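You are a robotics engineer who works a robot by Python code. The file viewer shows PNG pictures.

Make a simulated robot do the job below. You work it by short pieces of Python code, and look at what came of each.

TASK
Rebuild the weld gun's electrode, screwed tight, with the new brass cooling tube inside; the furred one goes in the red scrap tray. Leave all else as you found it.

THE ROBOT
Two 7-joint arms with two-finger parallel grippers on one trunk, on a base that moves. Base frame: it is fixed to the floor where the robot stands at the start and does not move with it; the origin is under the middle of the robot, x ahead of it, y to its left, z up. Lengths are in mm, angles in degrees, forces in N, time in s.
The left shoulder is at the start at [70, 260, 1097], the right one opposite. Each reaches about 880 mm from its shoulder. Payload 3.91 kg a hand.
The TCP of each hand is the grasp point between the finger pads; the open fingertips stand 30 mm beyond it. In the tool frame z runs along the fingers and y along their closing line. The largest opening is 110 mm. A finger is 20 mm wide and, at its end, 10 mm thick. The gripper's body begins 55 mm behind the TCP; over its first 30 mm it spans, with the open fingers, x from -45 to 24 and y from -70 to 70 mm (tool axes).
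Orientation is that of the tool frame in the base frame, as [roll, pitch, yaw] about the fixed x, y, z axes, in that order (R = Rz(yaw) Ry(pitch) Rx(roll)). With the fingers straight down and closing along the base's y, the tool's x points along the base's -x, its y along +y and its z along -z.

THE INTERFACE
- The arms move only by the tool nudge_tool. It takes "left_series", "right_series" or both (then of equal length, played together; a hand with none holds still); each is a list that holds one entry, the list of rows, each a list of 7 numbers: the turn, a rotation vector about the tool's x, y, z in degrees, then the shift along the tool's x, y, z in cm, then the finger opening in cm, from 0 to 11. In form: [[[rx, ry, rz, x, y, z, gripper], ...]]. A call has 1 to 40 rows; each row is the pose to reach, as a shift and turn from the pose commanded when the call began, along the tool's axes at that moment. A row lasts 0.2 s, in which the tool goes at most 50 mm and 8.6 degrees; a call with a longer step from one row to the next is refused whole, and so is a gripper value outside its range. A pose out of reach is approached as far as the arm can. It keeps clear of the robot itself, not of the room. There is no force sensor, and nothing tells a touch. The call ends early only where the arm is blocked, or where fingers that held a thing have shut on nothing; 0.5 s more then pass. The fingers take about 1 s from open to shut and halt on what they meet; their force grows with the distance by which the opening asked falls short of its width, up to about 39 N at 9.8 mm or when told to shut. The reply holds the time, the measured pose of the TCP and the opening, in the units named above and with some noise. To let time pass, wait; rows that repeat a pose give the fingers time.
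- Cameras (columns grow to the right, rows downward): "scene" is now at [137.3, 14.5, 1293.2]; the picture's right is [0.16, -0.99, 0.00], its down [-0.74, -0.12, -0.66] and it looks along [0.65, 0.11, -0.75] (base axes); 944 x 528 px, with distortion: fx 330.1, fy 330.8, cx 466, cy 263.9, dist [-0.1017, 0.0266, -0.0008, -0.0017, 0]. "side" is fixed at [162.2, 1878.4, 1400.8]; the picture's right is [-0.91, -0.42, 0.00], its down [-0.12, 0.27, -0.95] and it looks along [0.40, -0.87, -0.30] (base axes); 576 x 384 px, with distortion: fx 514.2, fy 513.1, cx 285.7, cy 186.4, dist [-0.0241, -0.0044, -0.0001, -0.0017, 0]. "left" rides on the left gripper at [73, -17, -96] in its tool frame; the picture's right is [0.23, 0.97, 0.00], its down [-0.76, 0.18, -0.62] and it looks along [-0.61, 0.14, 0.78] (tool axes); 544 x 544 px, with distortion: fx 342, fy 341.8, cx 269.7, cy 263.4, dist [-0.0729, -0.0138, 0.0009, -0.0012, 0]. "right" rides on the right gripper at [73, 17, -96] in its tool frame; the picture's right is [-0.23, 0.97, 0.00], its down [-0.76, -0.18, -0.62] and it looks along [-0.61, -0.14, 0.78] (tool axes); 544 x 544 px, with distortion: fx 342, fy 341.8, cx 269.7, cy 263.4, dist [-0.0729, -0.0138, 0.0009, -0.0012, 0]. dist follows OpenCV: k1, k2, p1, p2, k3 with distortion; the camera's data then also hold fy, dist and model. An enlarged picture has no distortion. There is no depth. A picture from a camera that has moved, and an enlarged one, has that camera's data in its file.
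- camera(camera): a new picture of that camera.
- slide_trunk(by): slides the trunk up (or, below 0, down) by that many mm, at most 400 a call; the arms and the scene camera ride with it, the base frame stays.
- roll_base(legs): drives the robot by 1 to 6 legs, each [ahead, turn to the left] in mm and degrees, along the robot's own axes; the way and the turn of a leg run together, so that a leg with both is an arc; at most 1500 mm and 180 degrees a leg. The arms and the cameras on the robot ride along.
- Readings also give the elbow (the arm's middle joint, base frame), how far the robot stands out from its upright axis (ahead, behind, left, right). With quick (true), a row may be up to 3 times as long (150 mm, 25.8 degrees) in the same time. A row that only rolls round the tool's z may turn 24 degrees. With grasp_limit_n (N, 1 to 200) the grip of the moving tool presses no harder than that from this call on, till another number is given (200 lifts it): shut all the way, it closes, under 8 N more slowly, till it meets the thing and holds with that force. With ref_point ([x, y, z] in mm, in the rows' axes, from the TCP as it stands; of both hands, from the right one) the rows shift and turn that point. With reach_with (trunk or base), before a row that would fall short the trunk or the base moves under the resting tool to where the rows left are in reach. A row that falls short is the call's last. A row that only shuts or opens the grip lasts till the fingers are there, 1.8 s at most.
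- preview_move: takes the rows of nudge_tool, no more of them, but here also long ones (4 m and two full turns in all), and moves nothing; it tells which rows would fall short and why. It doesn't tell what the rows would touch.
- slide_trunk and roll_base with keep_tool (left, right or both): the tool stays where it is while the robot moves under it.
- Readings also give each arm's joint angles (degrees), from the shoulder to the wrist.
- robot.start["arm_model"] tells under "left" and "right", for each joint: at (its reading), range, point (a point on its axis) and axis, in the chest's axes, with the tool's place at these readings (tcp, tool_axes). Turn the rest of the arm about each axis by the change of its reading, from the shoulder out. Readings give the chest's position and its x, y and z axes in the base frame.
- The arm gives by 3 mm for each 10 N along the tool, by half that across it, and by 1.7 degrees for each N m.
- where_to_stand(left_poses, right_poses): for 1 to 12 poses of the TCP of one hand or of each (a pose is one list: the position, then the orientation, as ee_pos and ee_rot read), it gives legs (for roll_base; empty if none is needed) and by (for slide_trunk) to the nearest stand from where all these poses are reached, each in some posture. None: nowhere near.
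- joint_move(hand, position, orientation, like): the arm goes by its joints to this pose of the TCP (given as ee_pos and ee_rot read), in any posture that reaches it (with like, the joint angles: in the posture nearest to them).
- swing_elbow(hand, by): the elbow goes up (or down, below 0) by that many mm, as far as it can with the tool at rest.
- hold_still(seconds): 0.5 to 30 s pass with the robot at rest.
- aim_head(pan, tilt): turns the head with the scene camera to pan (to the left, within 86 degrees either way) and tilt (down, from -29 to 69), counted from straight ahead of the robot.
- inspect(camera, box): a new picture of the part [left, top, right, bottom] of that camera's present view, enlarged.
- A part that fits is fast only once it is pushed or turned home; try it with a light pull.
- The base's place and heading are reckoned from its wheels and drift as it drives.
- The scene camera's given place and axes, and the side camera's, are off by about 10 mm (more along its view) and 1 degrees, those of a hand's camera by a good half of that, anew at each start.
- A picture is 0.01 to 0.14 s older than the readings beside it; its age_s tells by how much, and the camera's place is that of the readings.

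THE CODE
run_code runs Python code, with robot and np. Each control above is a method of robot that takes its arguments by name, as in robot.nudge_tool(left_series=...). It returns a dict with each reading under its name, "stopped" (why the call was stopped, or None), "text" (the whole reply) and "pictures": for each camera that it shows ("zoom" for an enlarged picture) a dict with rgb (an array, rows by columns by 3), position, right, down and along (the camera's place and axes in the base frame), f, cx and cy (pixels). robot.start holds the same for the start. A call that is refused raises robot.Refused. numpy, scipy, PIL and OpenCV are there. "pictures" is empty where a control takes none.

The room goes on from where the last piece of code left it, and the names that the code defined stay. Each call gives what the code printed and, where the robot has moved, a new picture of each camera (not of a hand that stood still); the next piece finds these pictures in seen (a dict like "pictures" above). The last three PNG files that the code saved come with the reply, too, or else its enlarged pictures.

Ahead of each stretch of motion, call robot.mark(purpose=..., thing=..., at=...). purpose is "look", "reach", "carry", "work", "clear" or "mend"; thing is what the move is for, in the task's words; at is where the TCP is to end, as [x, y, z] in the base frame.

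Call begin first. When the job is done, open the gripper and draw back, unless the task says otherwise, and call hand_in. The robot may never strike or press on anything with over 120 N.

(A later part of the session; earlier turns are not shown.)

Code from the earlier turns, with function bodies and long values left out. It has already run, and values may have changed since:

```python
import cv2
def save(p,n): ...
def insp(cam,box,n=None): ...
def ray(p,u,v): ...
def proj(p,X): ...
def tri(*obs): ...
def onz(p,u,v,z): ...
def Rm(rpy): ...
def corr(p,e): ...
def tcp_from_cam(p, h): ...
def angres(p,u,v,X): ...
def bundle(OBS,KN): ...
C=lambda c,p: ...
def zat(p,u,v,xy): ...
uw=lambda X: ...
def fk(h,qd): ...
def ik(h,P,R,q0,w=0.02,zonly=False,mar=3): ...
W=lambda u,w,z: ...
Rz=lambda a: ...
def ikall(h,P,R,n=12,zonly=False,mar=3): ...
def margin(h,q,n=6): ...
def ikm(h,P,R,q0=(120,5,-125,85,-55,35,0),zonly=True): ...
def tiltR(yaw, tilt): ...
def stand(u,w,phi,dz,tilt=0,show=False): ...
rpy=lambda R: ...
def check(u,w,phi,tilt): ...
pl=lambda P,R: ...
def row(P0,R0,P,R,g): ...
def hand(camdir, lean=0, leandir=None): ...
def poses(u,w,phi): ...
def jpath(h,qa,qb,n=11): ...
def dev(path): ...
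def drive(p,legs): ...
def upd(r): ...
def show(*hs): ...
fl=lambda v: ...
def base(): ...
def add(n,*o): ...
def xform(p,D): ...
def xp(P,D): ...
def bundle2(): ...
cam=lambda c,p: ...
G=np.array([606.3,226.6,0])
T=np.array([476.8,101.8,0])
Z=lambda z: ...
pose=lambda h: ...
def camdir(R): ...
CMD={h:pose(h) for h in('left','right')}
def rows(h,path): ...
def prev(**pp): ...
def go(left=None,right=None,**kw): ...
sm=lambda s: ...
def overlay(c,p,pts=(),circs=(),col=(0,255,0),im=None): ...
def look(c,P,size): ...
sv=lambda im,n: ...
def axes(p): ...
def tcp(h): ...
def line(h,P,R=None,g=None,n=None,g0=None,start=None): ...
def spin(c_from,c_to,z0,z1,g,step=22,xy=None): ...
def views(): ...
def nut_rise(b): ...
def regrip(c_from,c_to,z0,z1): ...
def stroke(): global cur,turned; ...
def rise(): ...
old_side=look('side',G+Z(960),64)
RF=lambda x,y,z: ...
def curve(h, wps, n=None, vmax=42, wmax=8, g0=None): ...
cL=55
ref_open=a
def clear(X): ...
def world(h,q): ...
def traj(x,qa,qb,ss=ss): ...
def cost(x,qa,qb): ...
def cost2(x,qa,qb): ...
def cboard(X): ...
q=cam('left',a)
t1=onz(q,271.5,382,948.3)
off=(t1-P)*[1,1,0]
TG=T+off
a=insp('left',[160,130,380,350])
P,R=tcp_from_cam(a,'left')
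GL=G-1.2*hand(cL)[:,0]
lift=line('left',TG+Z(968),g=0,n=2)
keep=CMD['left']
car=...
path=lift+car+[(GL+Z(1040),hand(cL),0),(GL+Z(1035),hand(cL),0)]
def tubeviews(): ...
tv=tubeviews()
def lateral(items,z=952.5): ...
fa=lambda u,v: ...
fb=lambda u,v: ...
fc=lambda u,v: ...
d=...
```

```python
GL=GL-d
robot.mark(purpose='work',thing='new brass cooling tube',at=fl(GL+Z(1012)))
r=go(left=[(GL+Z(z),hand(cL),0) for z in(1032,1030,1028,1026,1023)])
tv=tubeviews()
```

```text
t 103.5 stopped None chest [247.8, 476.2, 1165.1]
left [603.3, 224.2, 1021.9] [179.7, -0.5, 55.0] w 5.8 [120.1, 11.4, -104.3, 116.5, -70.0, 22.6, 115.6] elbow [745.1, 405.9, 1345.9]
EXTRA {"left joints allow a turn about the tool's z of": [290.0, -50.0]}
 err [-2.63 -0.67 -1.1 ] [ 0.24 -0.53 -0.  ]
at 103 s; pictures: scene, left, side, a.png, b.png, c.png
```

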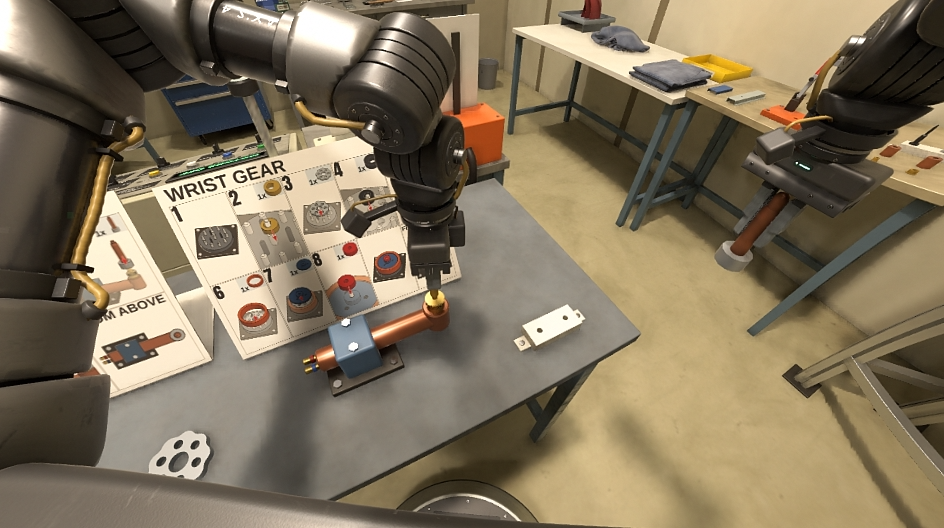

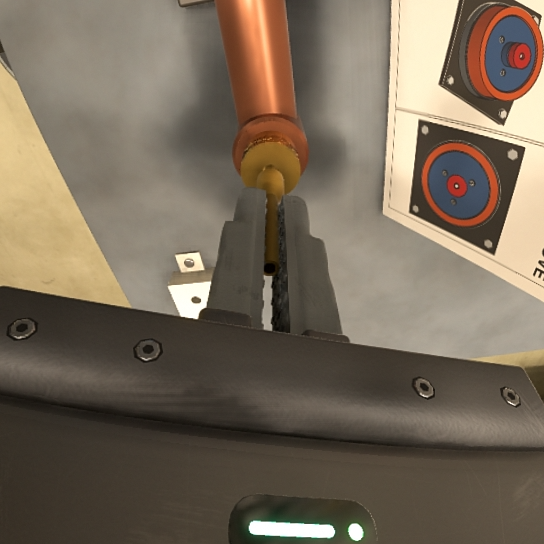

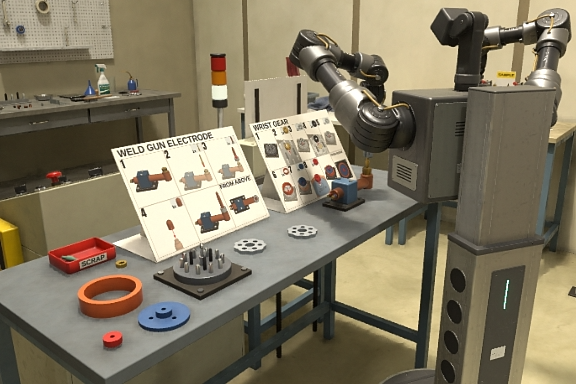

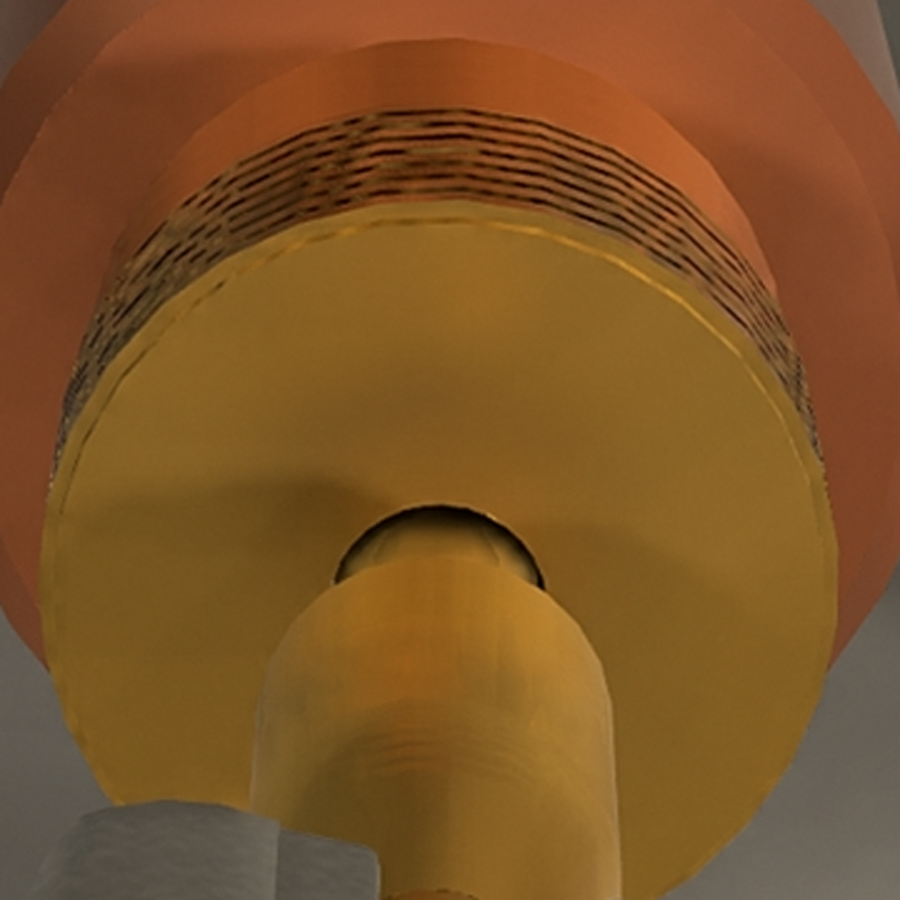

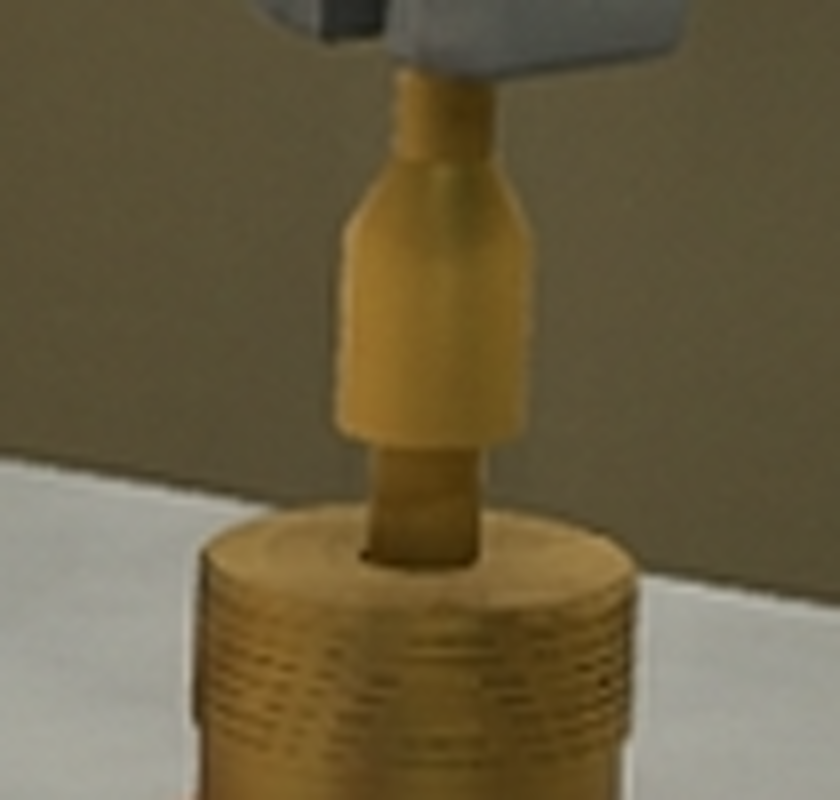

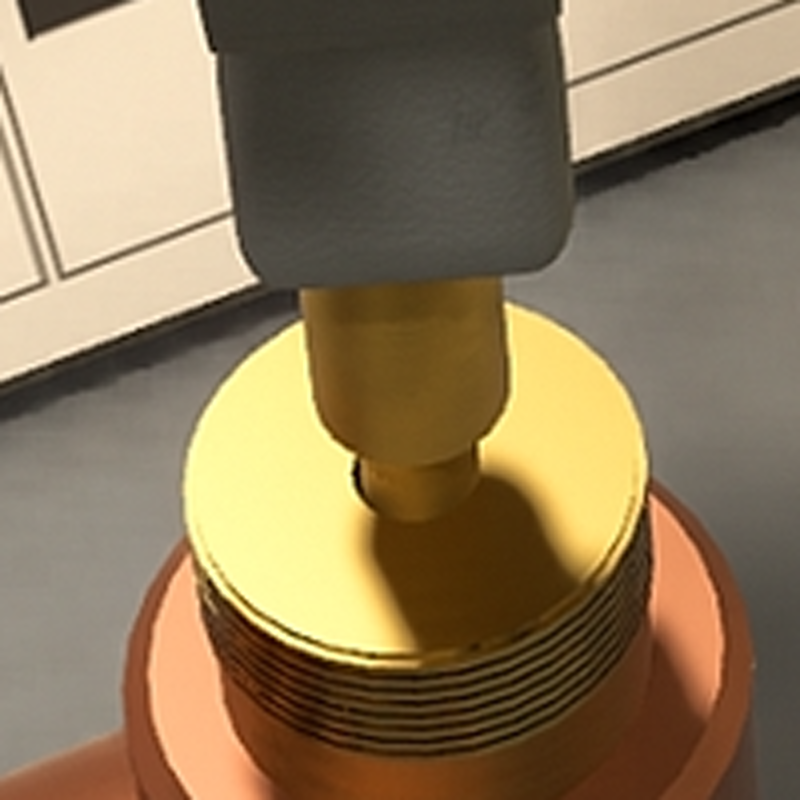

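```python
GL=GL+[0.4,0.3,0]
r=go(left=[(GL+Z(z),hand(cL),0) for z in(1020,1017,1014,1011,1008.5,1006)])
tv=tubeviews();pressed=tv[1]
big=lambda im,k:cv2.resize(im,None,fx=k,fy=k,interpolation=cv2.INTER_CUBIC)
sv(np.hstack([big(x['rgb'][140:240,250:325],7) for x in(old_side,pressed)]),'b.png')
```

```text
t 104.9 stopped None chest [246.3, 476.4, 1166.9]
left [603.5, 223.2, 1013.5] [179.7, -0.2, 55.2] w 5.8 [118.7, 11.4, -104.8, 116.5, -69.7, 21.1, 115.5] elbow [746.8, 405.1, 1341.2]
EXTRA {"left joints allow a turn about the tool's z of": [290.0, -50.0]}
 err [-2.83 -1.97  7.5 ] [-0.01 -0.36  0.2 ]
at 105 s; pictures: scene, left, side, a.png, c.png, b.png
```

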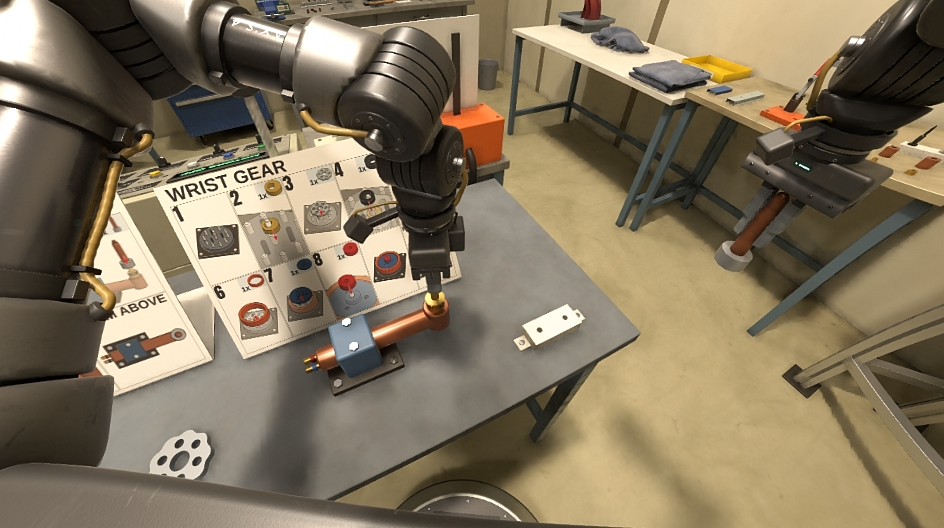

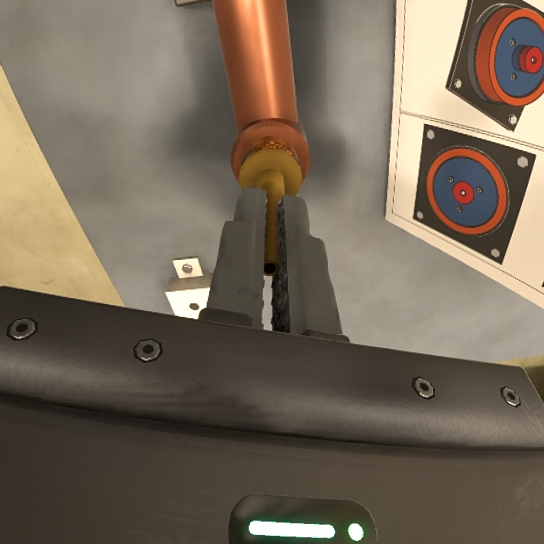

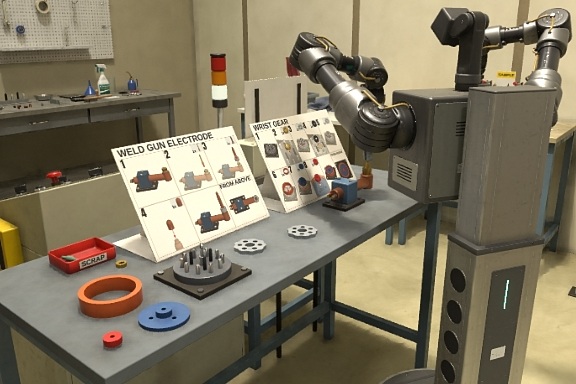

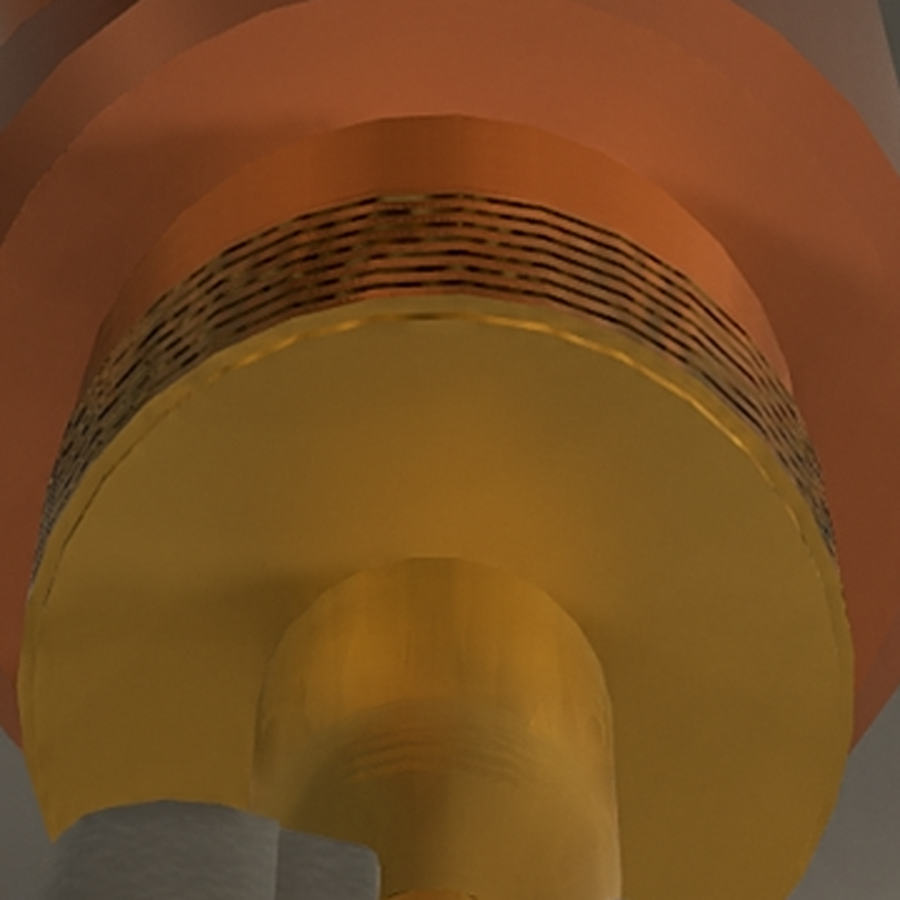

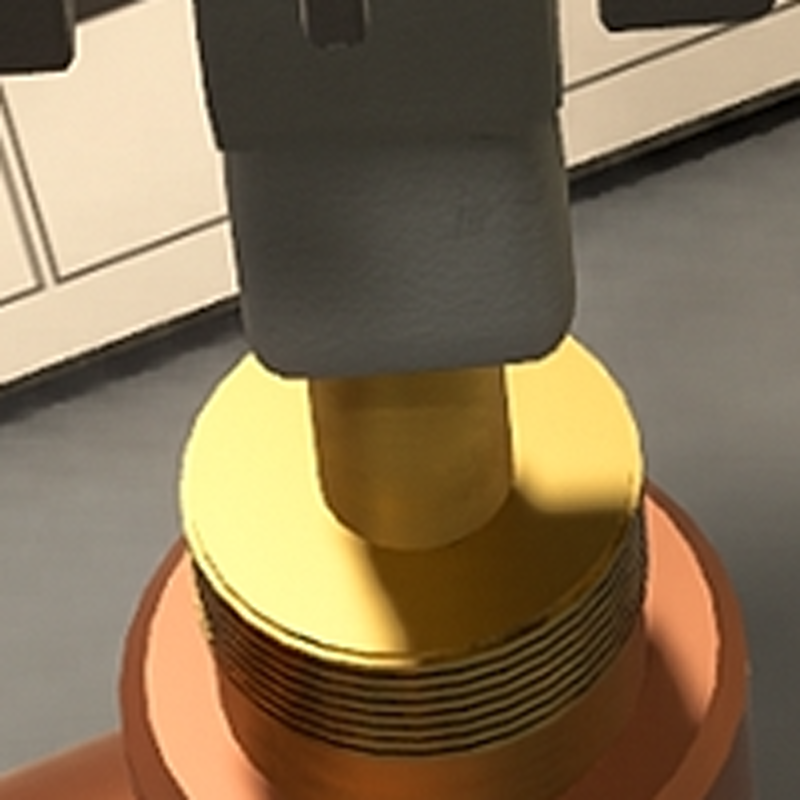

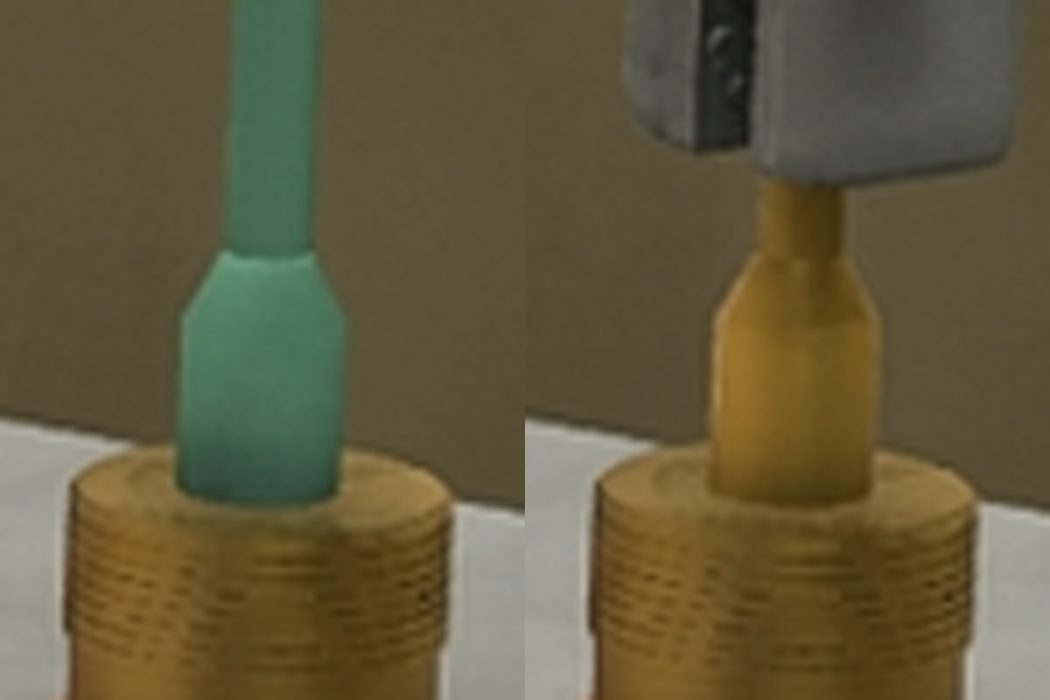

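```python
pa=tv[0]
robot.mark(purpose='work',thing='new brass cooling tube',at=fl(GL+Z(1015)))
r=go(left=[(GL+Z(z),hand(cL),0) for z in(1010,1013,1015)])
tv=tubeviews()
sv(np.hstack([big(x['rgb'][100:460,100:460],2) for x in(pa,tv[0])]),'a.png')
sv(np.hstack([big(x['rgb'][140:240,250:325],7) for x in(old_side,pressed,tv[1])]),'b.png')
```

```text
t 105.9 stopped None chest [247.2, 475.6, 1166.3]
left [603.6, 225.2, 1016.2] [179.7, -0.1, 55.2] w 5.5 [119.0, 11.7, -104.4, 117.1, -69.8, 21.2, 115.8] elbow [747.8, 409.0, 1345.1]
EXTRA {"left joints allow a turn about the tool's z of": [290.0, -50.0]}
 err [-2.73  0.03  1.2 ] [-0.09 -0.3   0.2 ]
at 106 s; pictures: scene, side, c.png, a.png, b.png
```

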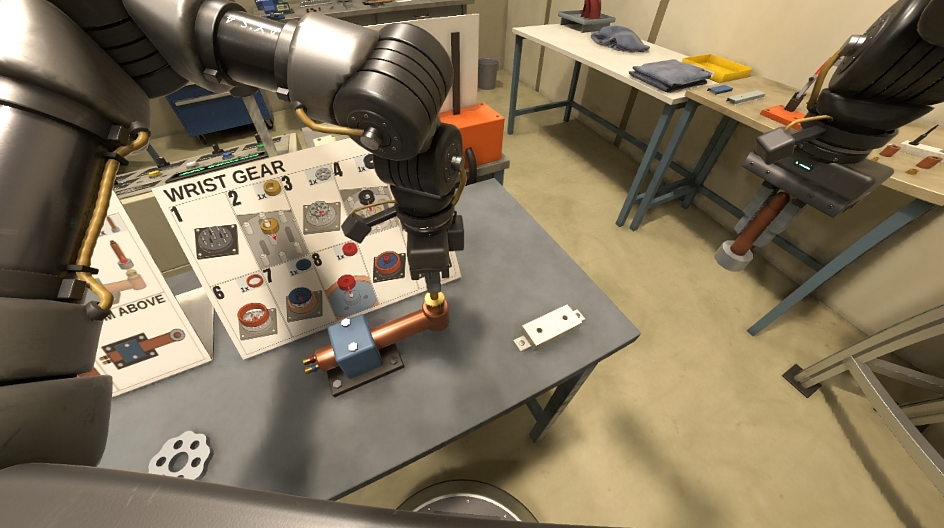

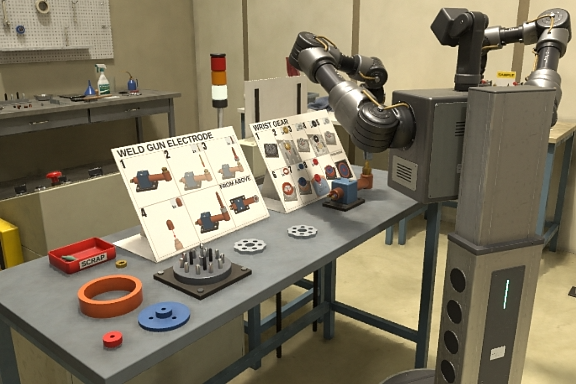

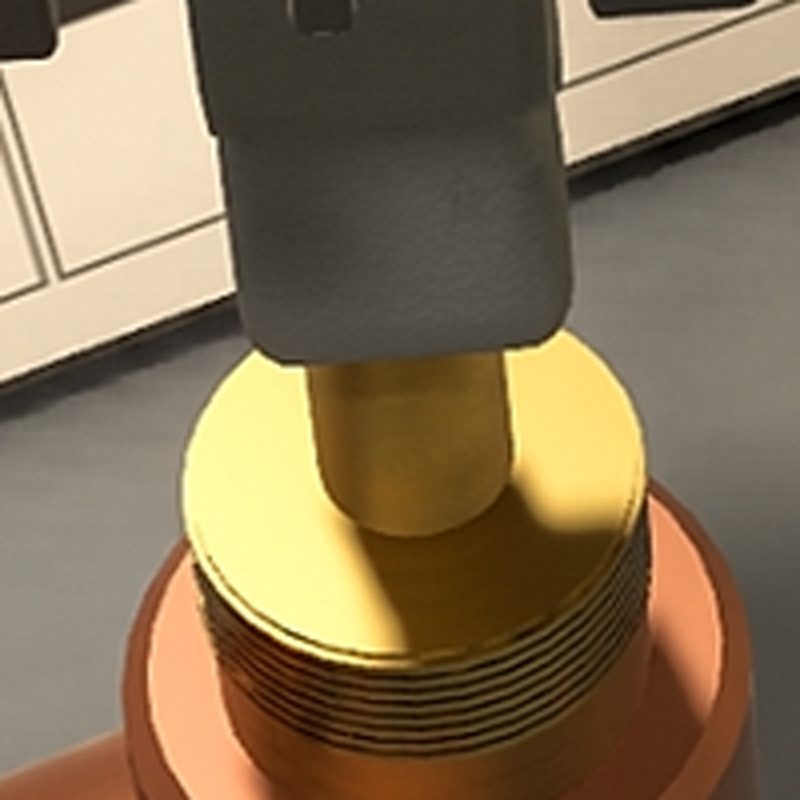

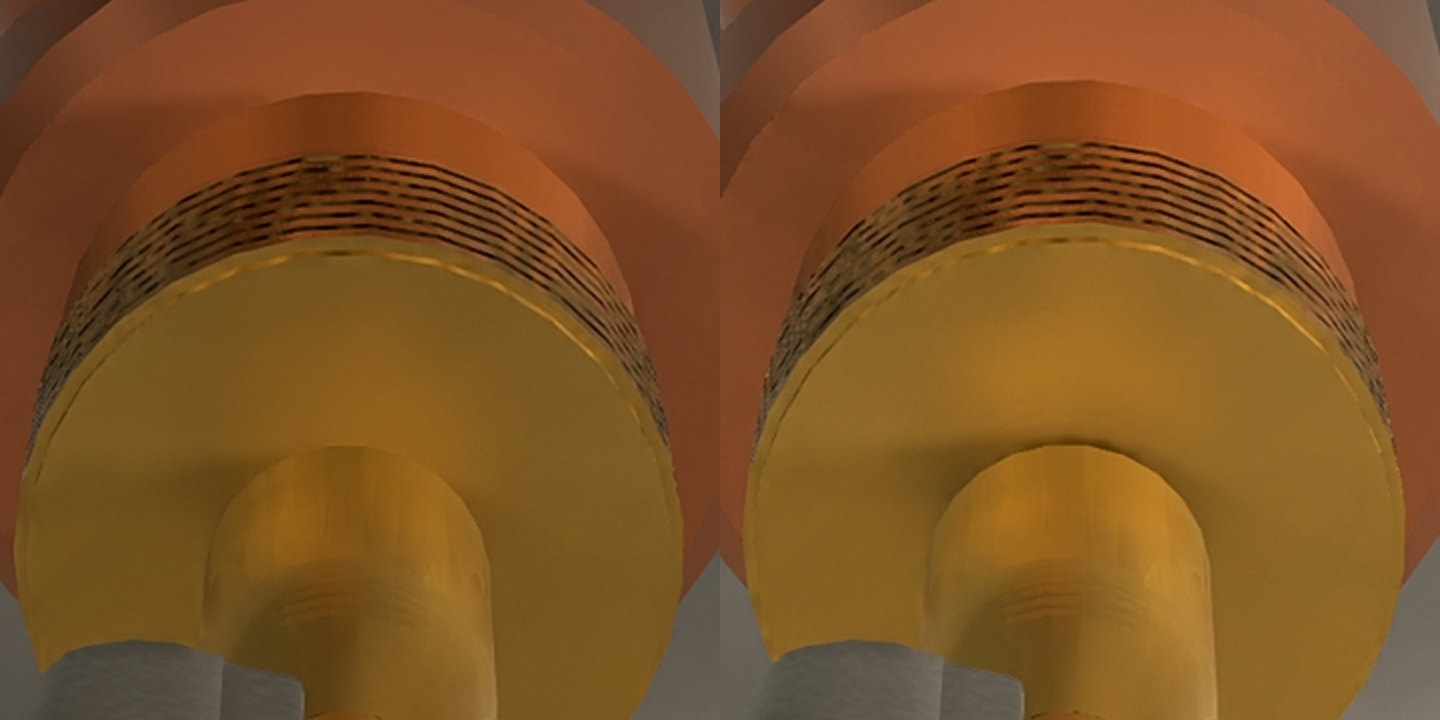

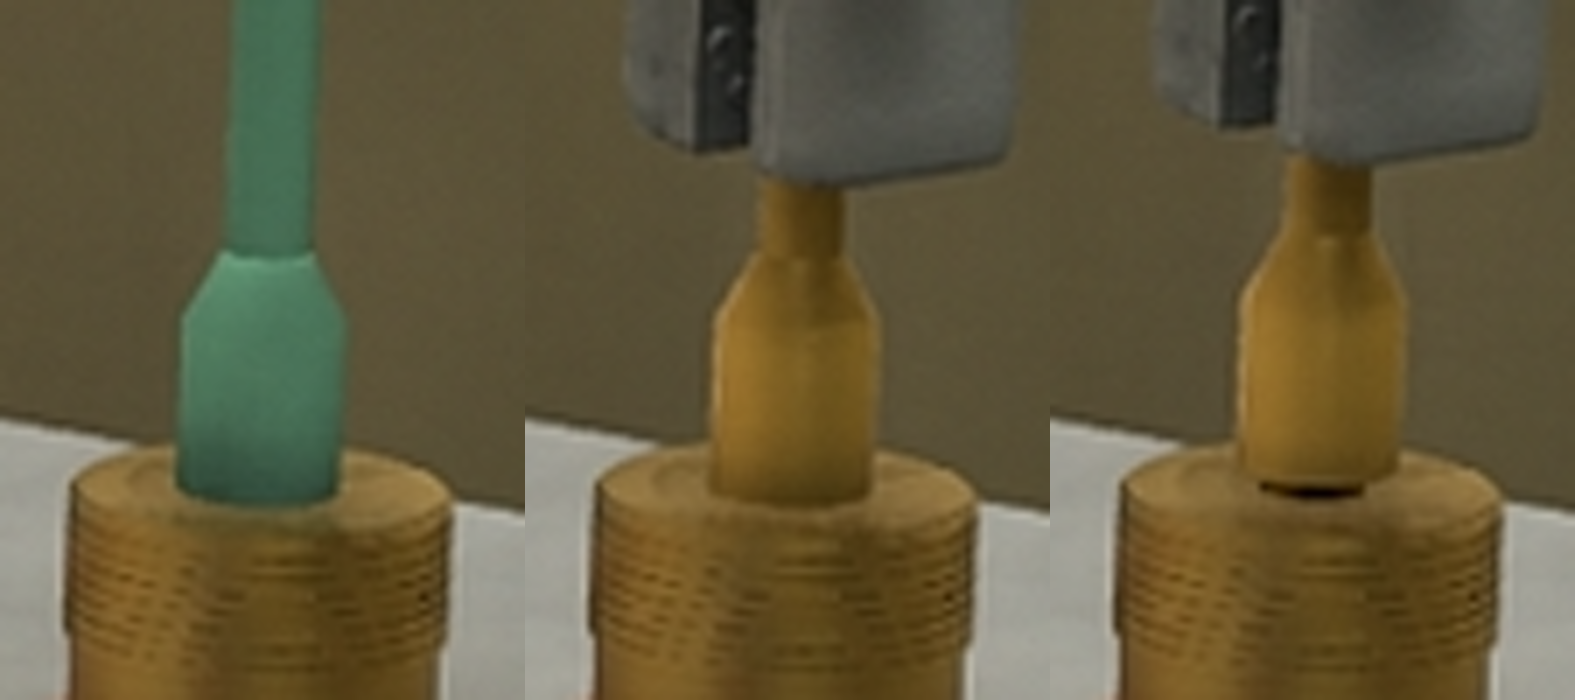

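```python
GL=GL+[0.6,0,0]
robot.mark(purpose='work',thing='new brass cooling tube',at=fl(GL+Z(1013)))
r=go(left=[(GL+Z(z),hand(cL),0) for z in(1024,1033,1040,1038,1034,1032)])
tv=tubeviews();print(tv[3])
```

```text
t 107.5 stopped None chest [247.0, 475.6, 1166.3]
left [602.7, 221.8, 1032.3] [179.8, -0.1, 55.2] w 5.5 [120.5, 11.9, -103.2, 116.0, -70.7, 23.7, 114.9] elbow [747.3, 409.0, 1348.1]
EXTRA {"left joints allow a turn about the tool's z of": [290.0, -50.0]}
 err [-4.23 -3.37  0.3 ] [-0.03 -0.22  0.2 ]
(np.int64(377), np.int64(162))
at 107 s; pictures: scene, left, side, a.png, b.png, c.png
```

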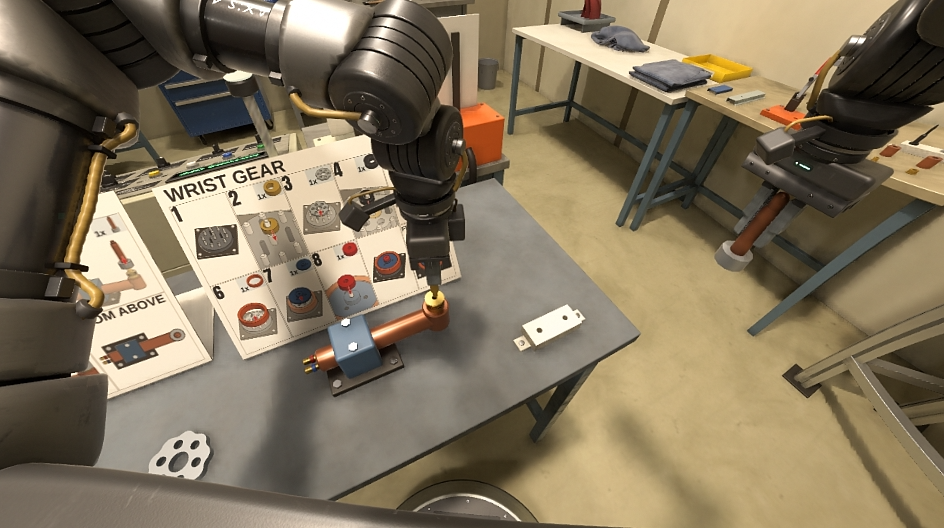

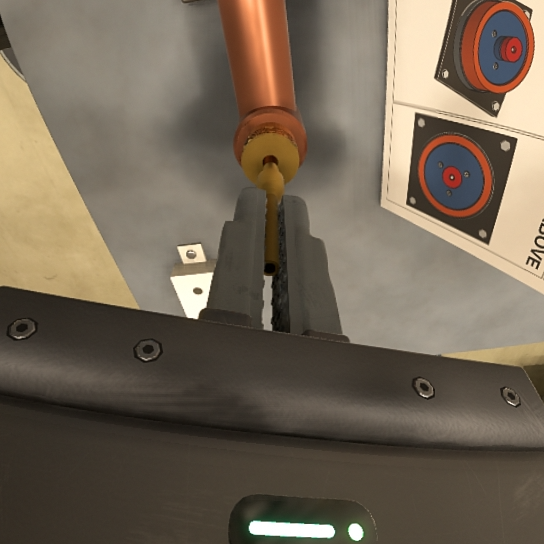

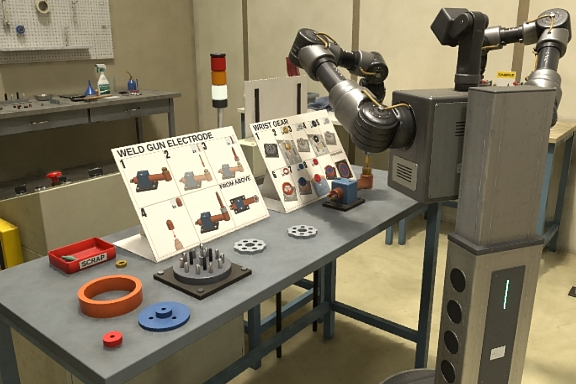

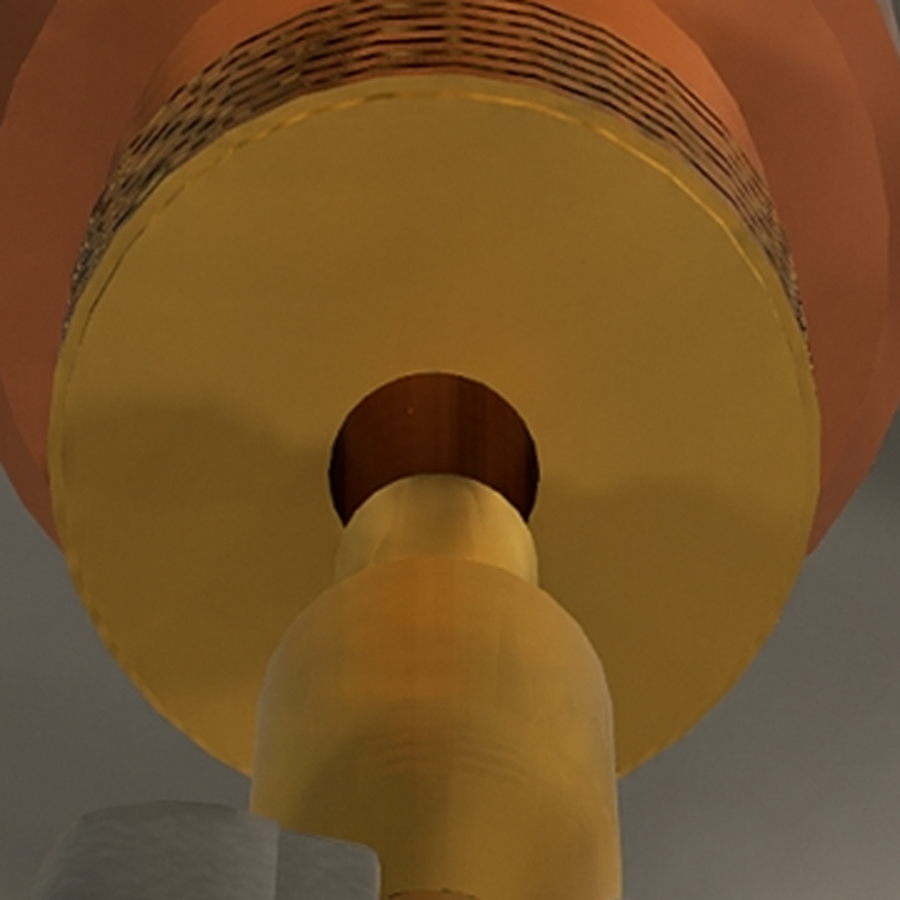

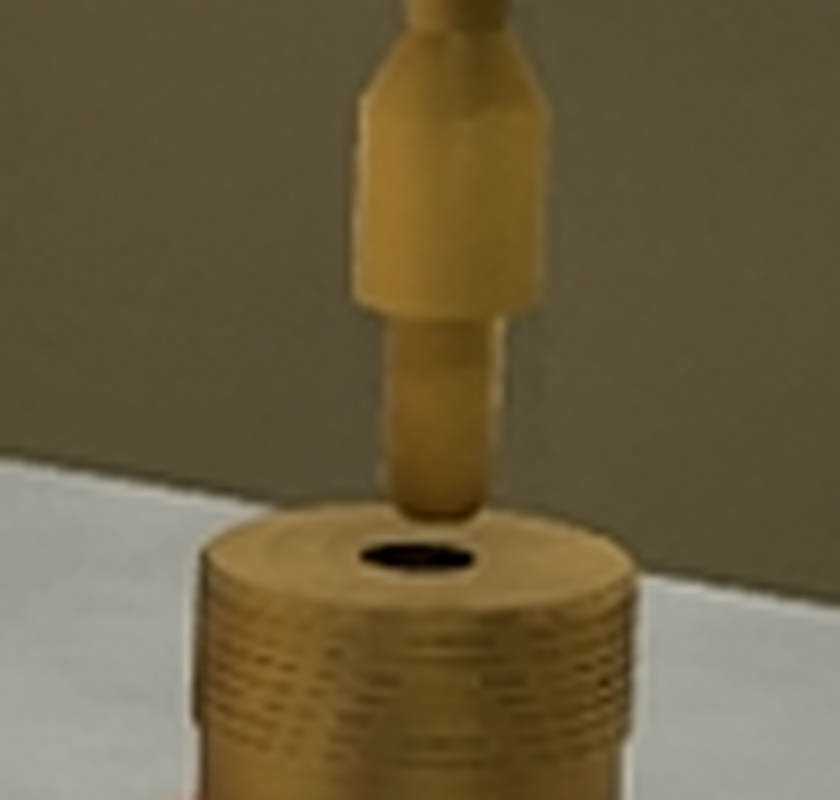

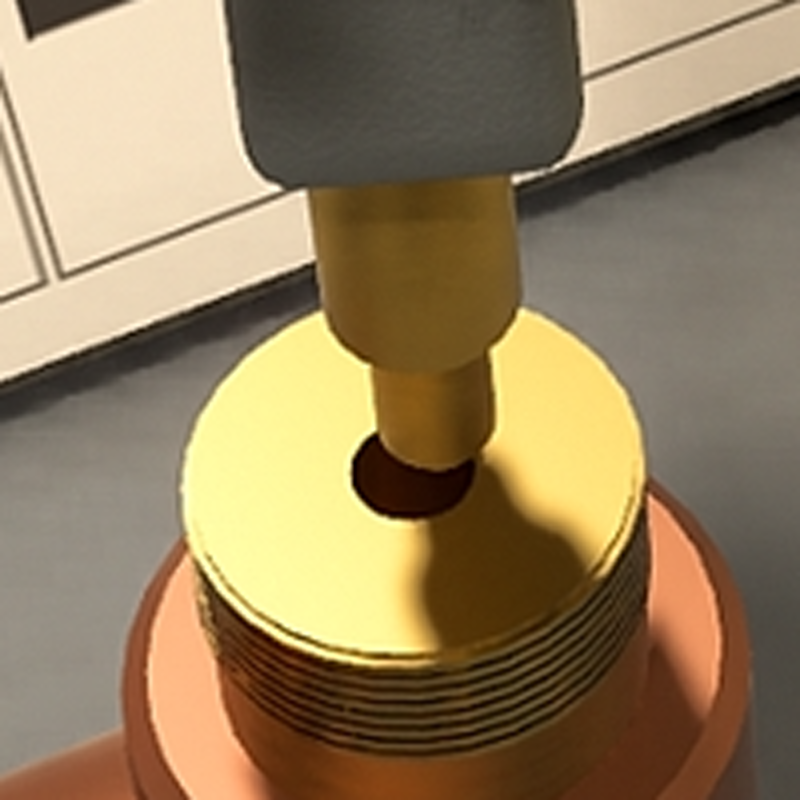

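```python
d=lateral([('left',tv[0],fa(434,474),fa(436,580)),('side',tv[1],fb(417,557),fb(441,460)),('scene',tv[2],fc(413,470),fc(435.5,412))])
GL=GL-d
r=go(left=[(GL+Z(z),hand(cL),0) for z in(1031.5,1030.7)])
tv=tubeviews();print(tv[3])
```

```text
left [ 0.93 -0.37] 0.08
side [0.96 0.27] -1.36
scene [0.52 0.85] -1.96
offset [-0.76 -1.92] res [-0.08  0.11 -0.07]
t 108.1 stopped None chest [247.0, 475.6, 1166.3]
left [605.3, 225.2, 1031.9] [179.8, 0.0, 55.2] w 5.5 [120.5, 12.3, -103.2, 116.6, -70.7, 23.5, 115.0] elbow [750.2, 413.5, 1348.3]
EXTRA {"left joints allow a turn about the tool's z of": [290.0, -50.0]}
 err [-2.39 -1.89  1.2 ] [-0.11 -0.16  0.2 ]
(np.int64(377), np.int64(162))
at 108 s; pictures: scene, side, a.png, b.png, c.png
```

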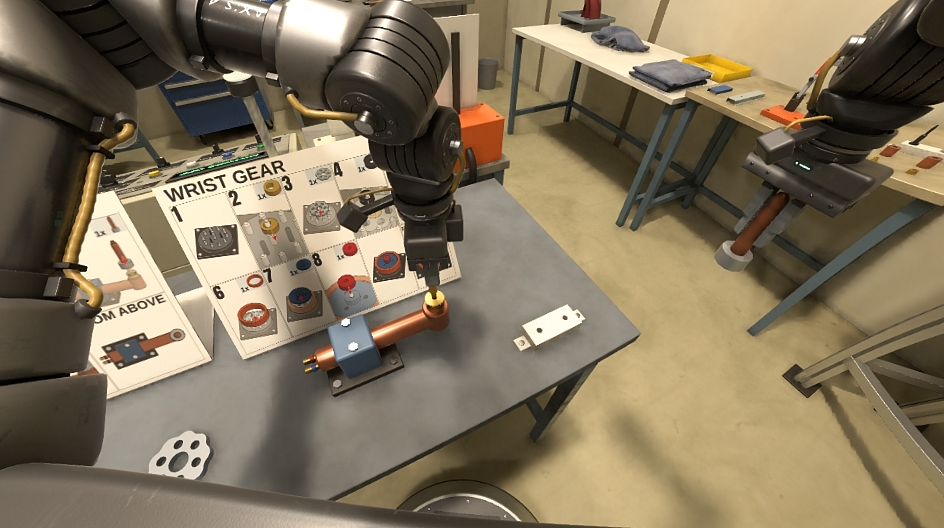

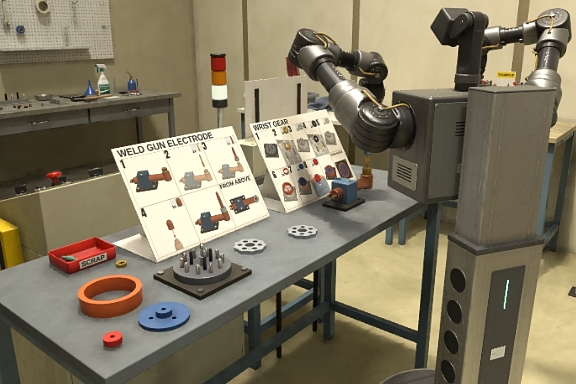

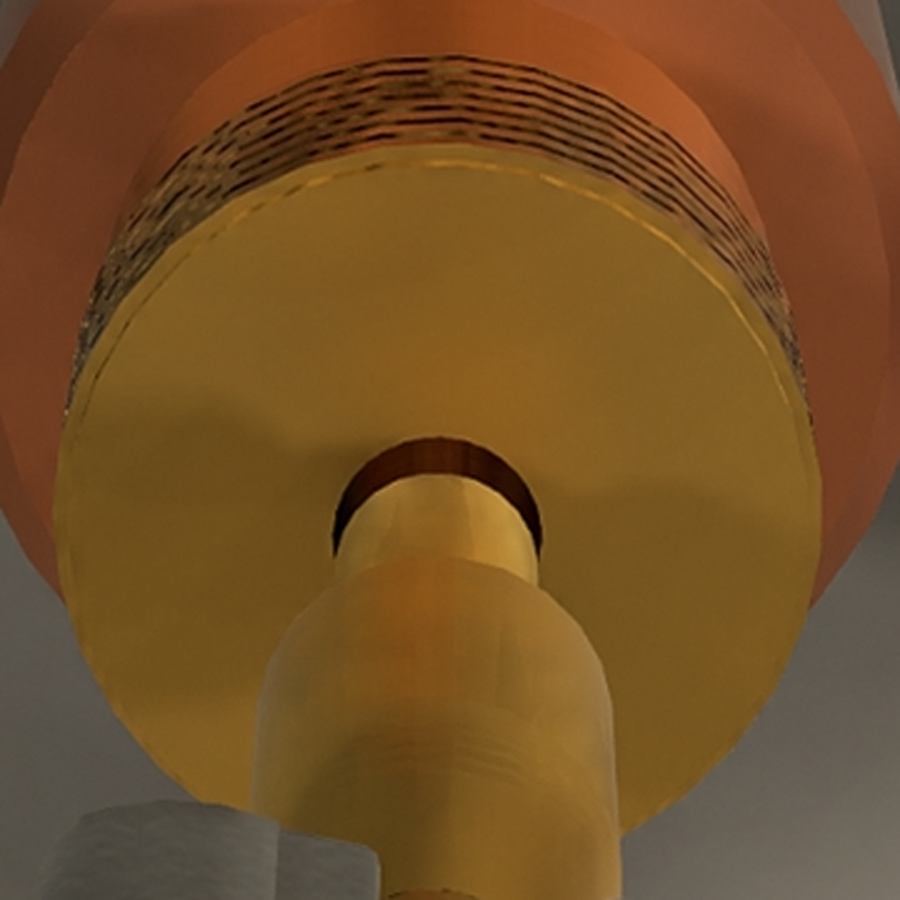

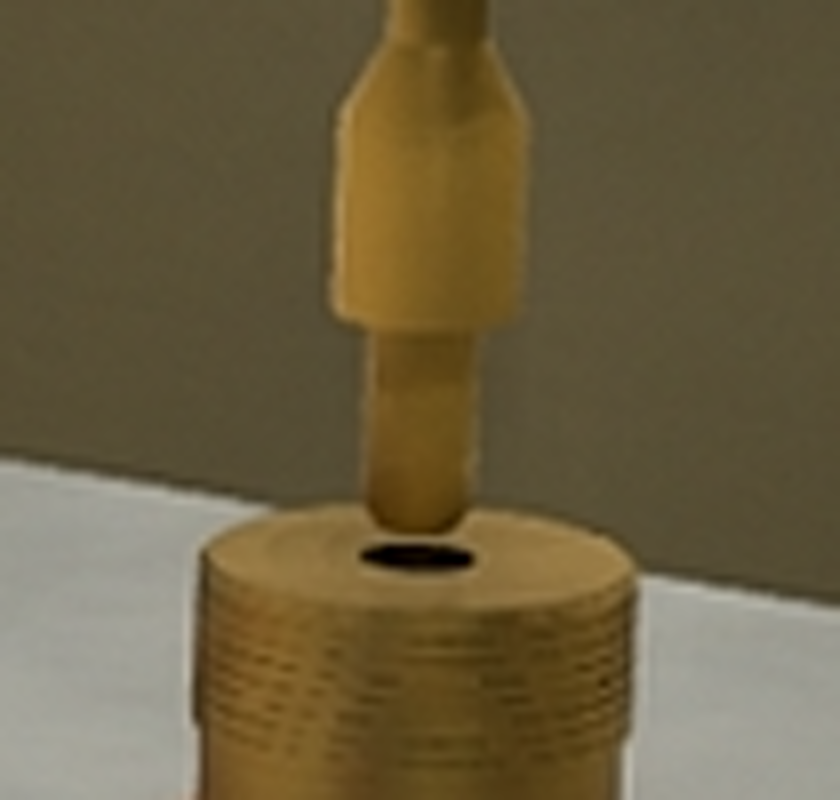

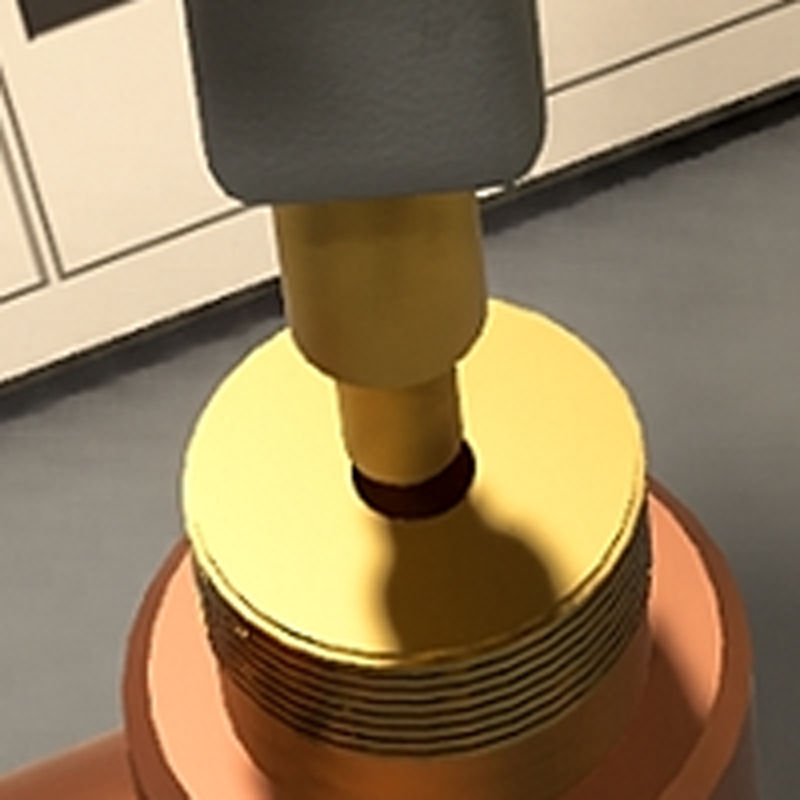

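```python
r=go(left=[(GL+Z(z),hand(cL),0) for z in(1028,1025,1021,1017,1014,1011,1008,1005,1003,1001.5)])
tv=tubeviews();pressed2=tv[1];pa2=tv[0]
sv(np.hstack([big(x['rgb'][140:240,250:325],7) for x in(old_side,pressed,pressed2)]),'b.png')
```

```text
t 110.4 stopped None chest [246.8, 477.4, 1165.4]
left [603.3, 226.4, 1013.3] [179.4, 0.1, 55.2] w 5.6 [118.8, 11.8, -105.0, 117.2, -69.2, 20.6, 115.8] elbow [748.3, 408.4, 1340.0]
EXTRA {"left joints allow a turn about the tool's z of": [290.0, -50.0]}
 err [-4.39 -0.69 11.8 ] [-0.43 -0.43  0.2 ]
at 110 s; pictures: scene, left, side, a.png, c.png, b.png
```

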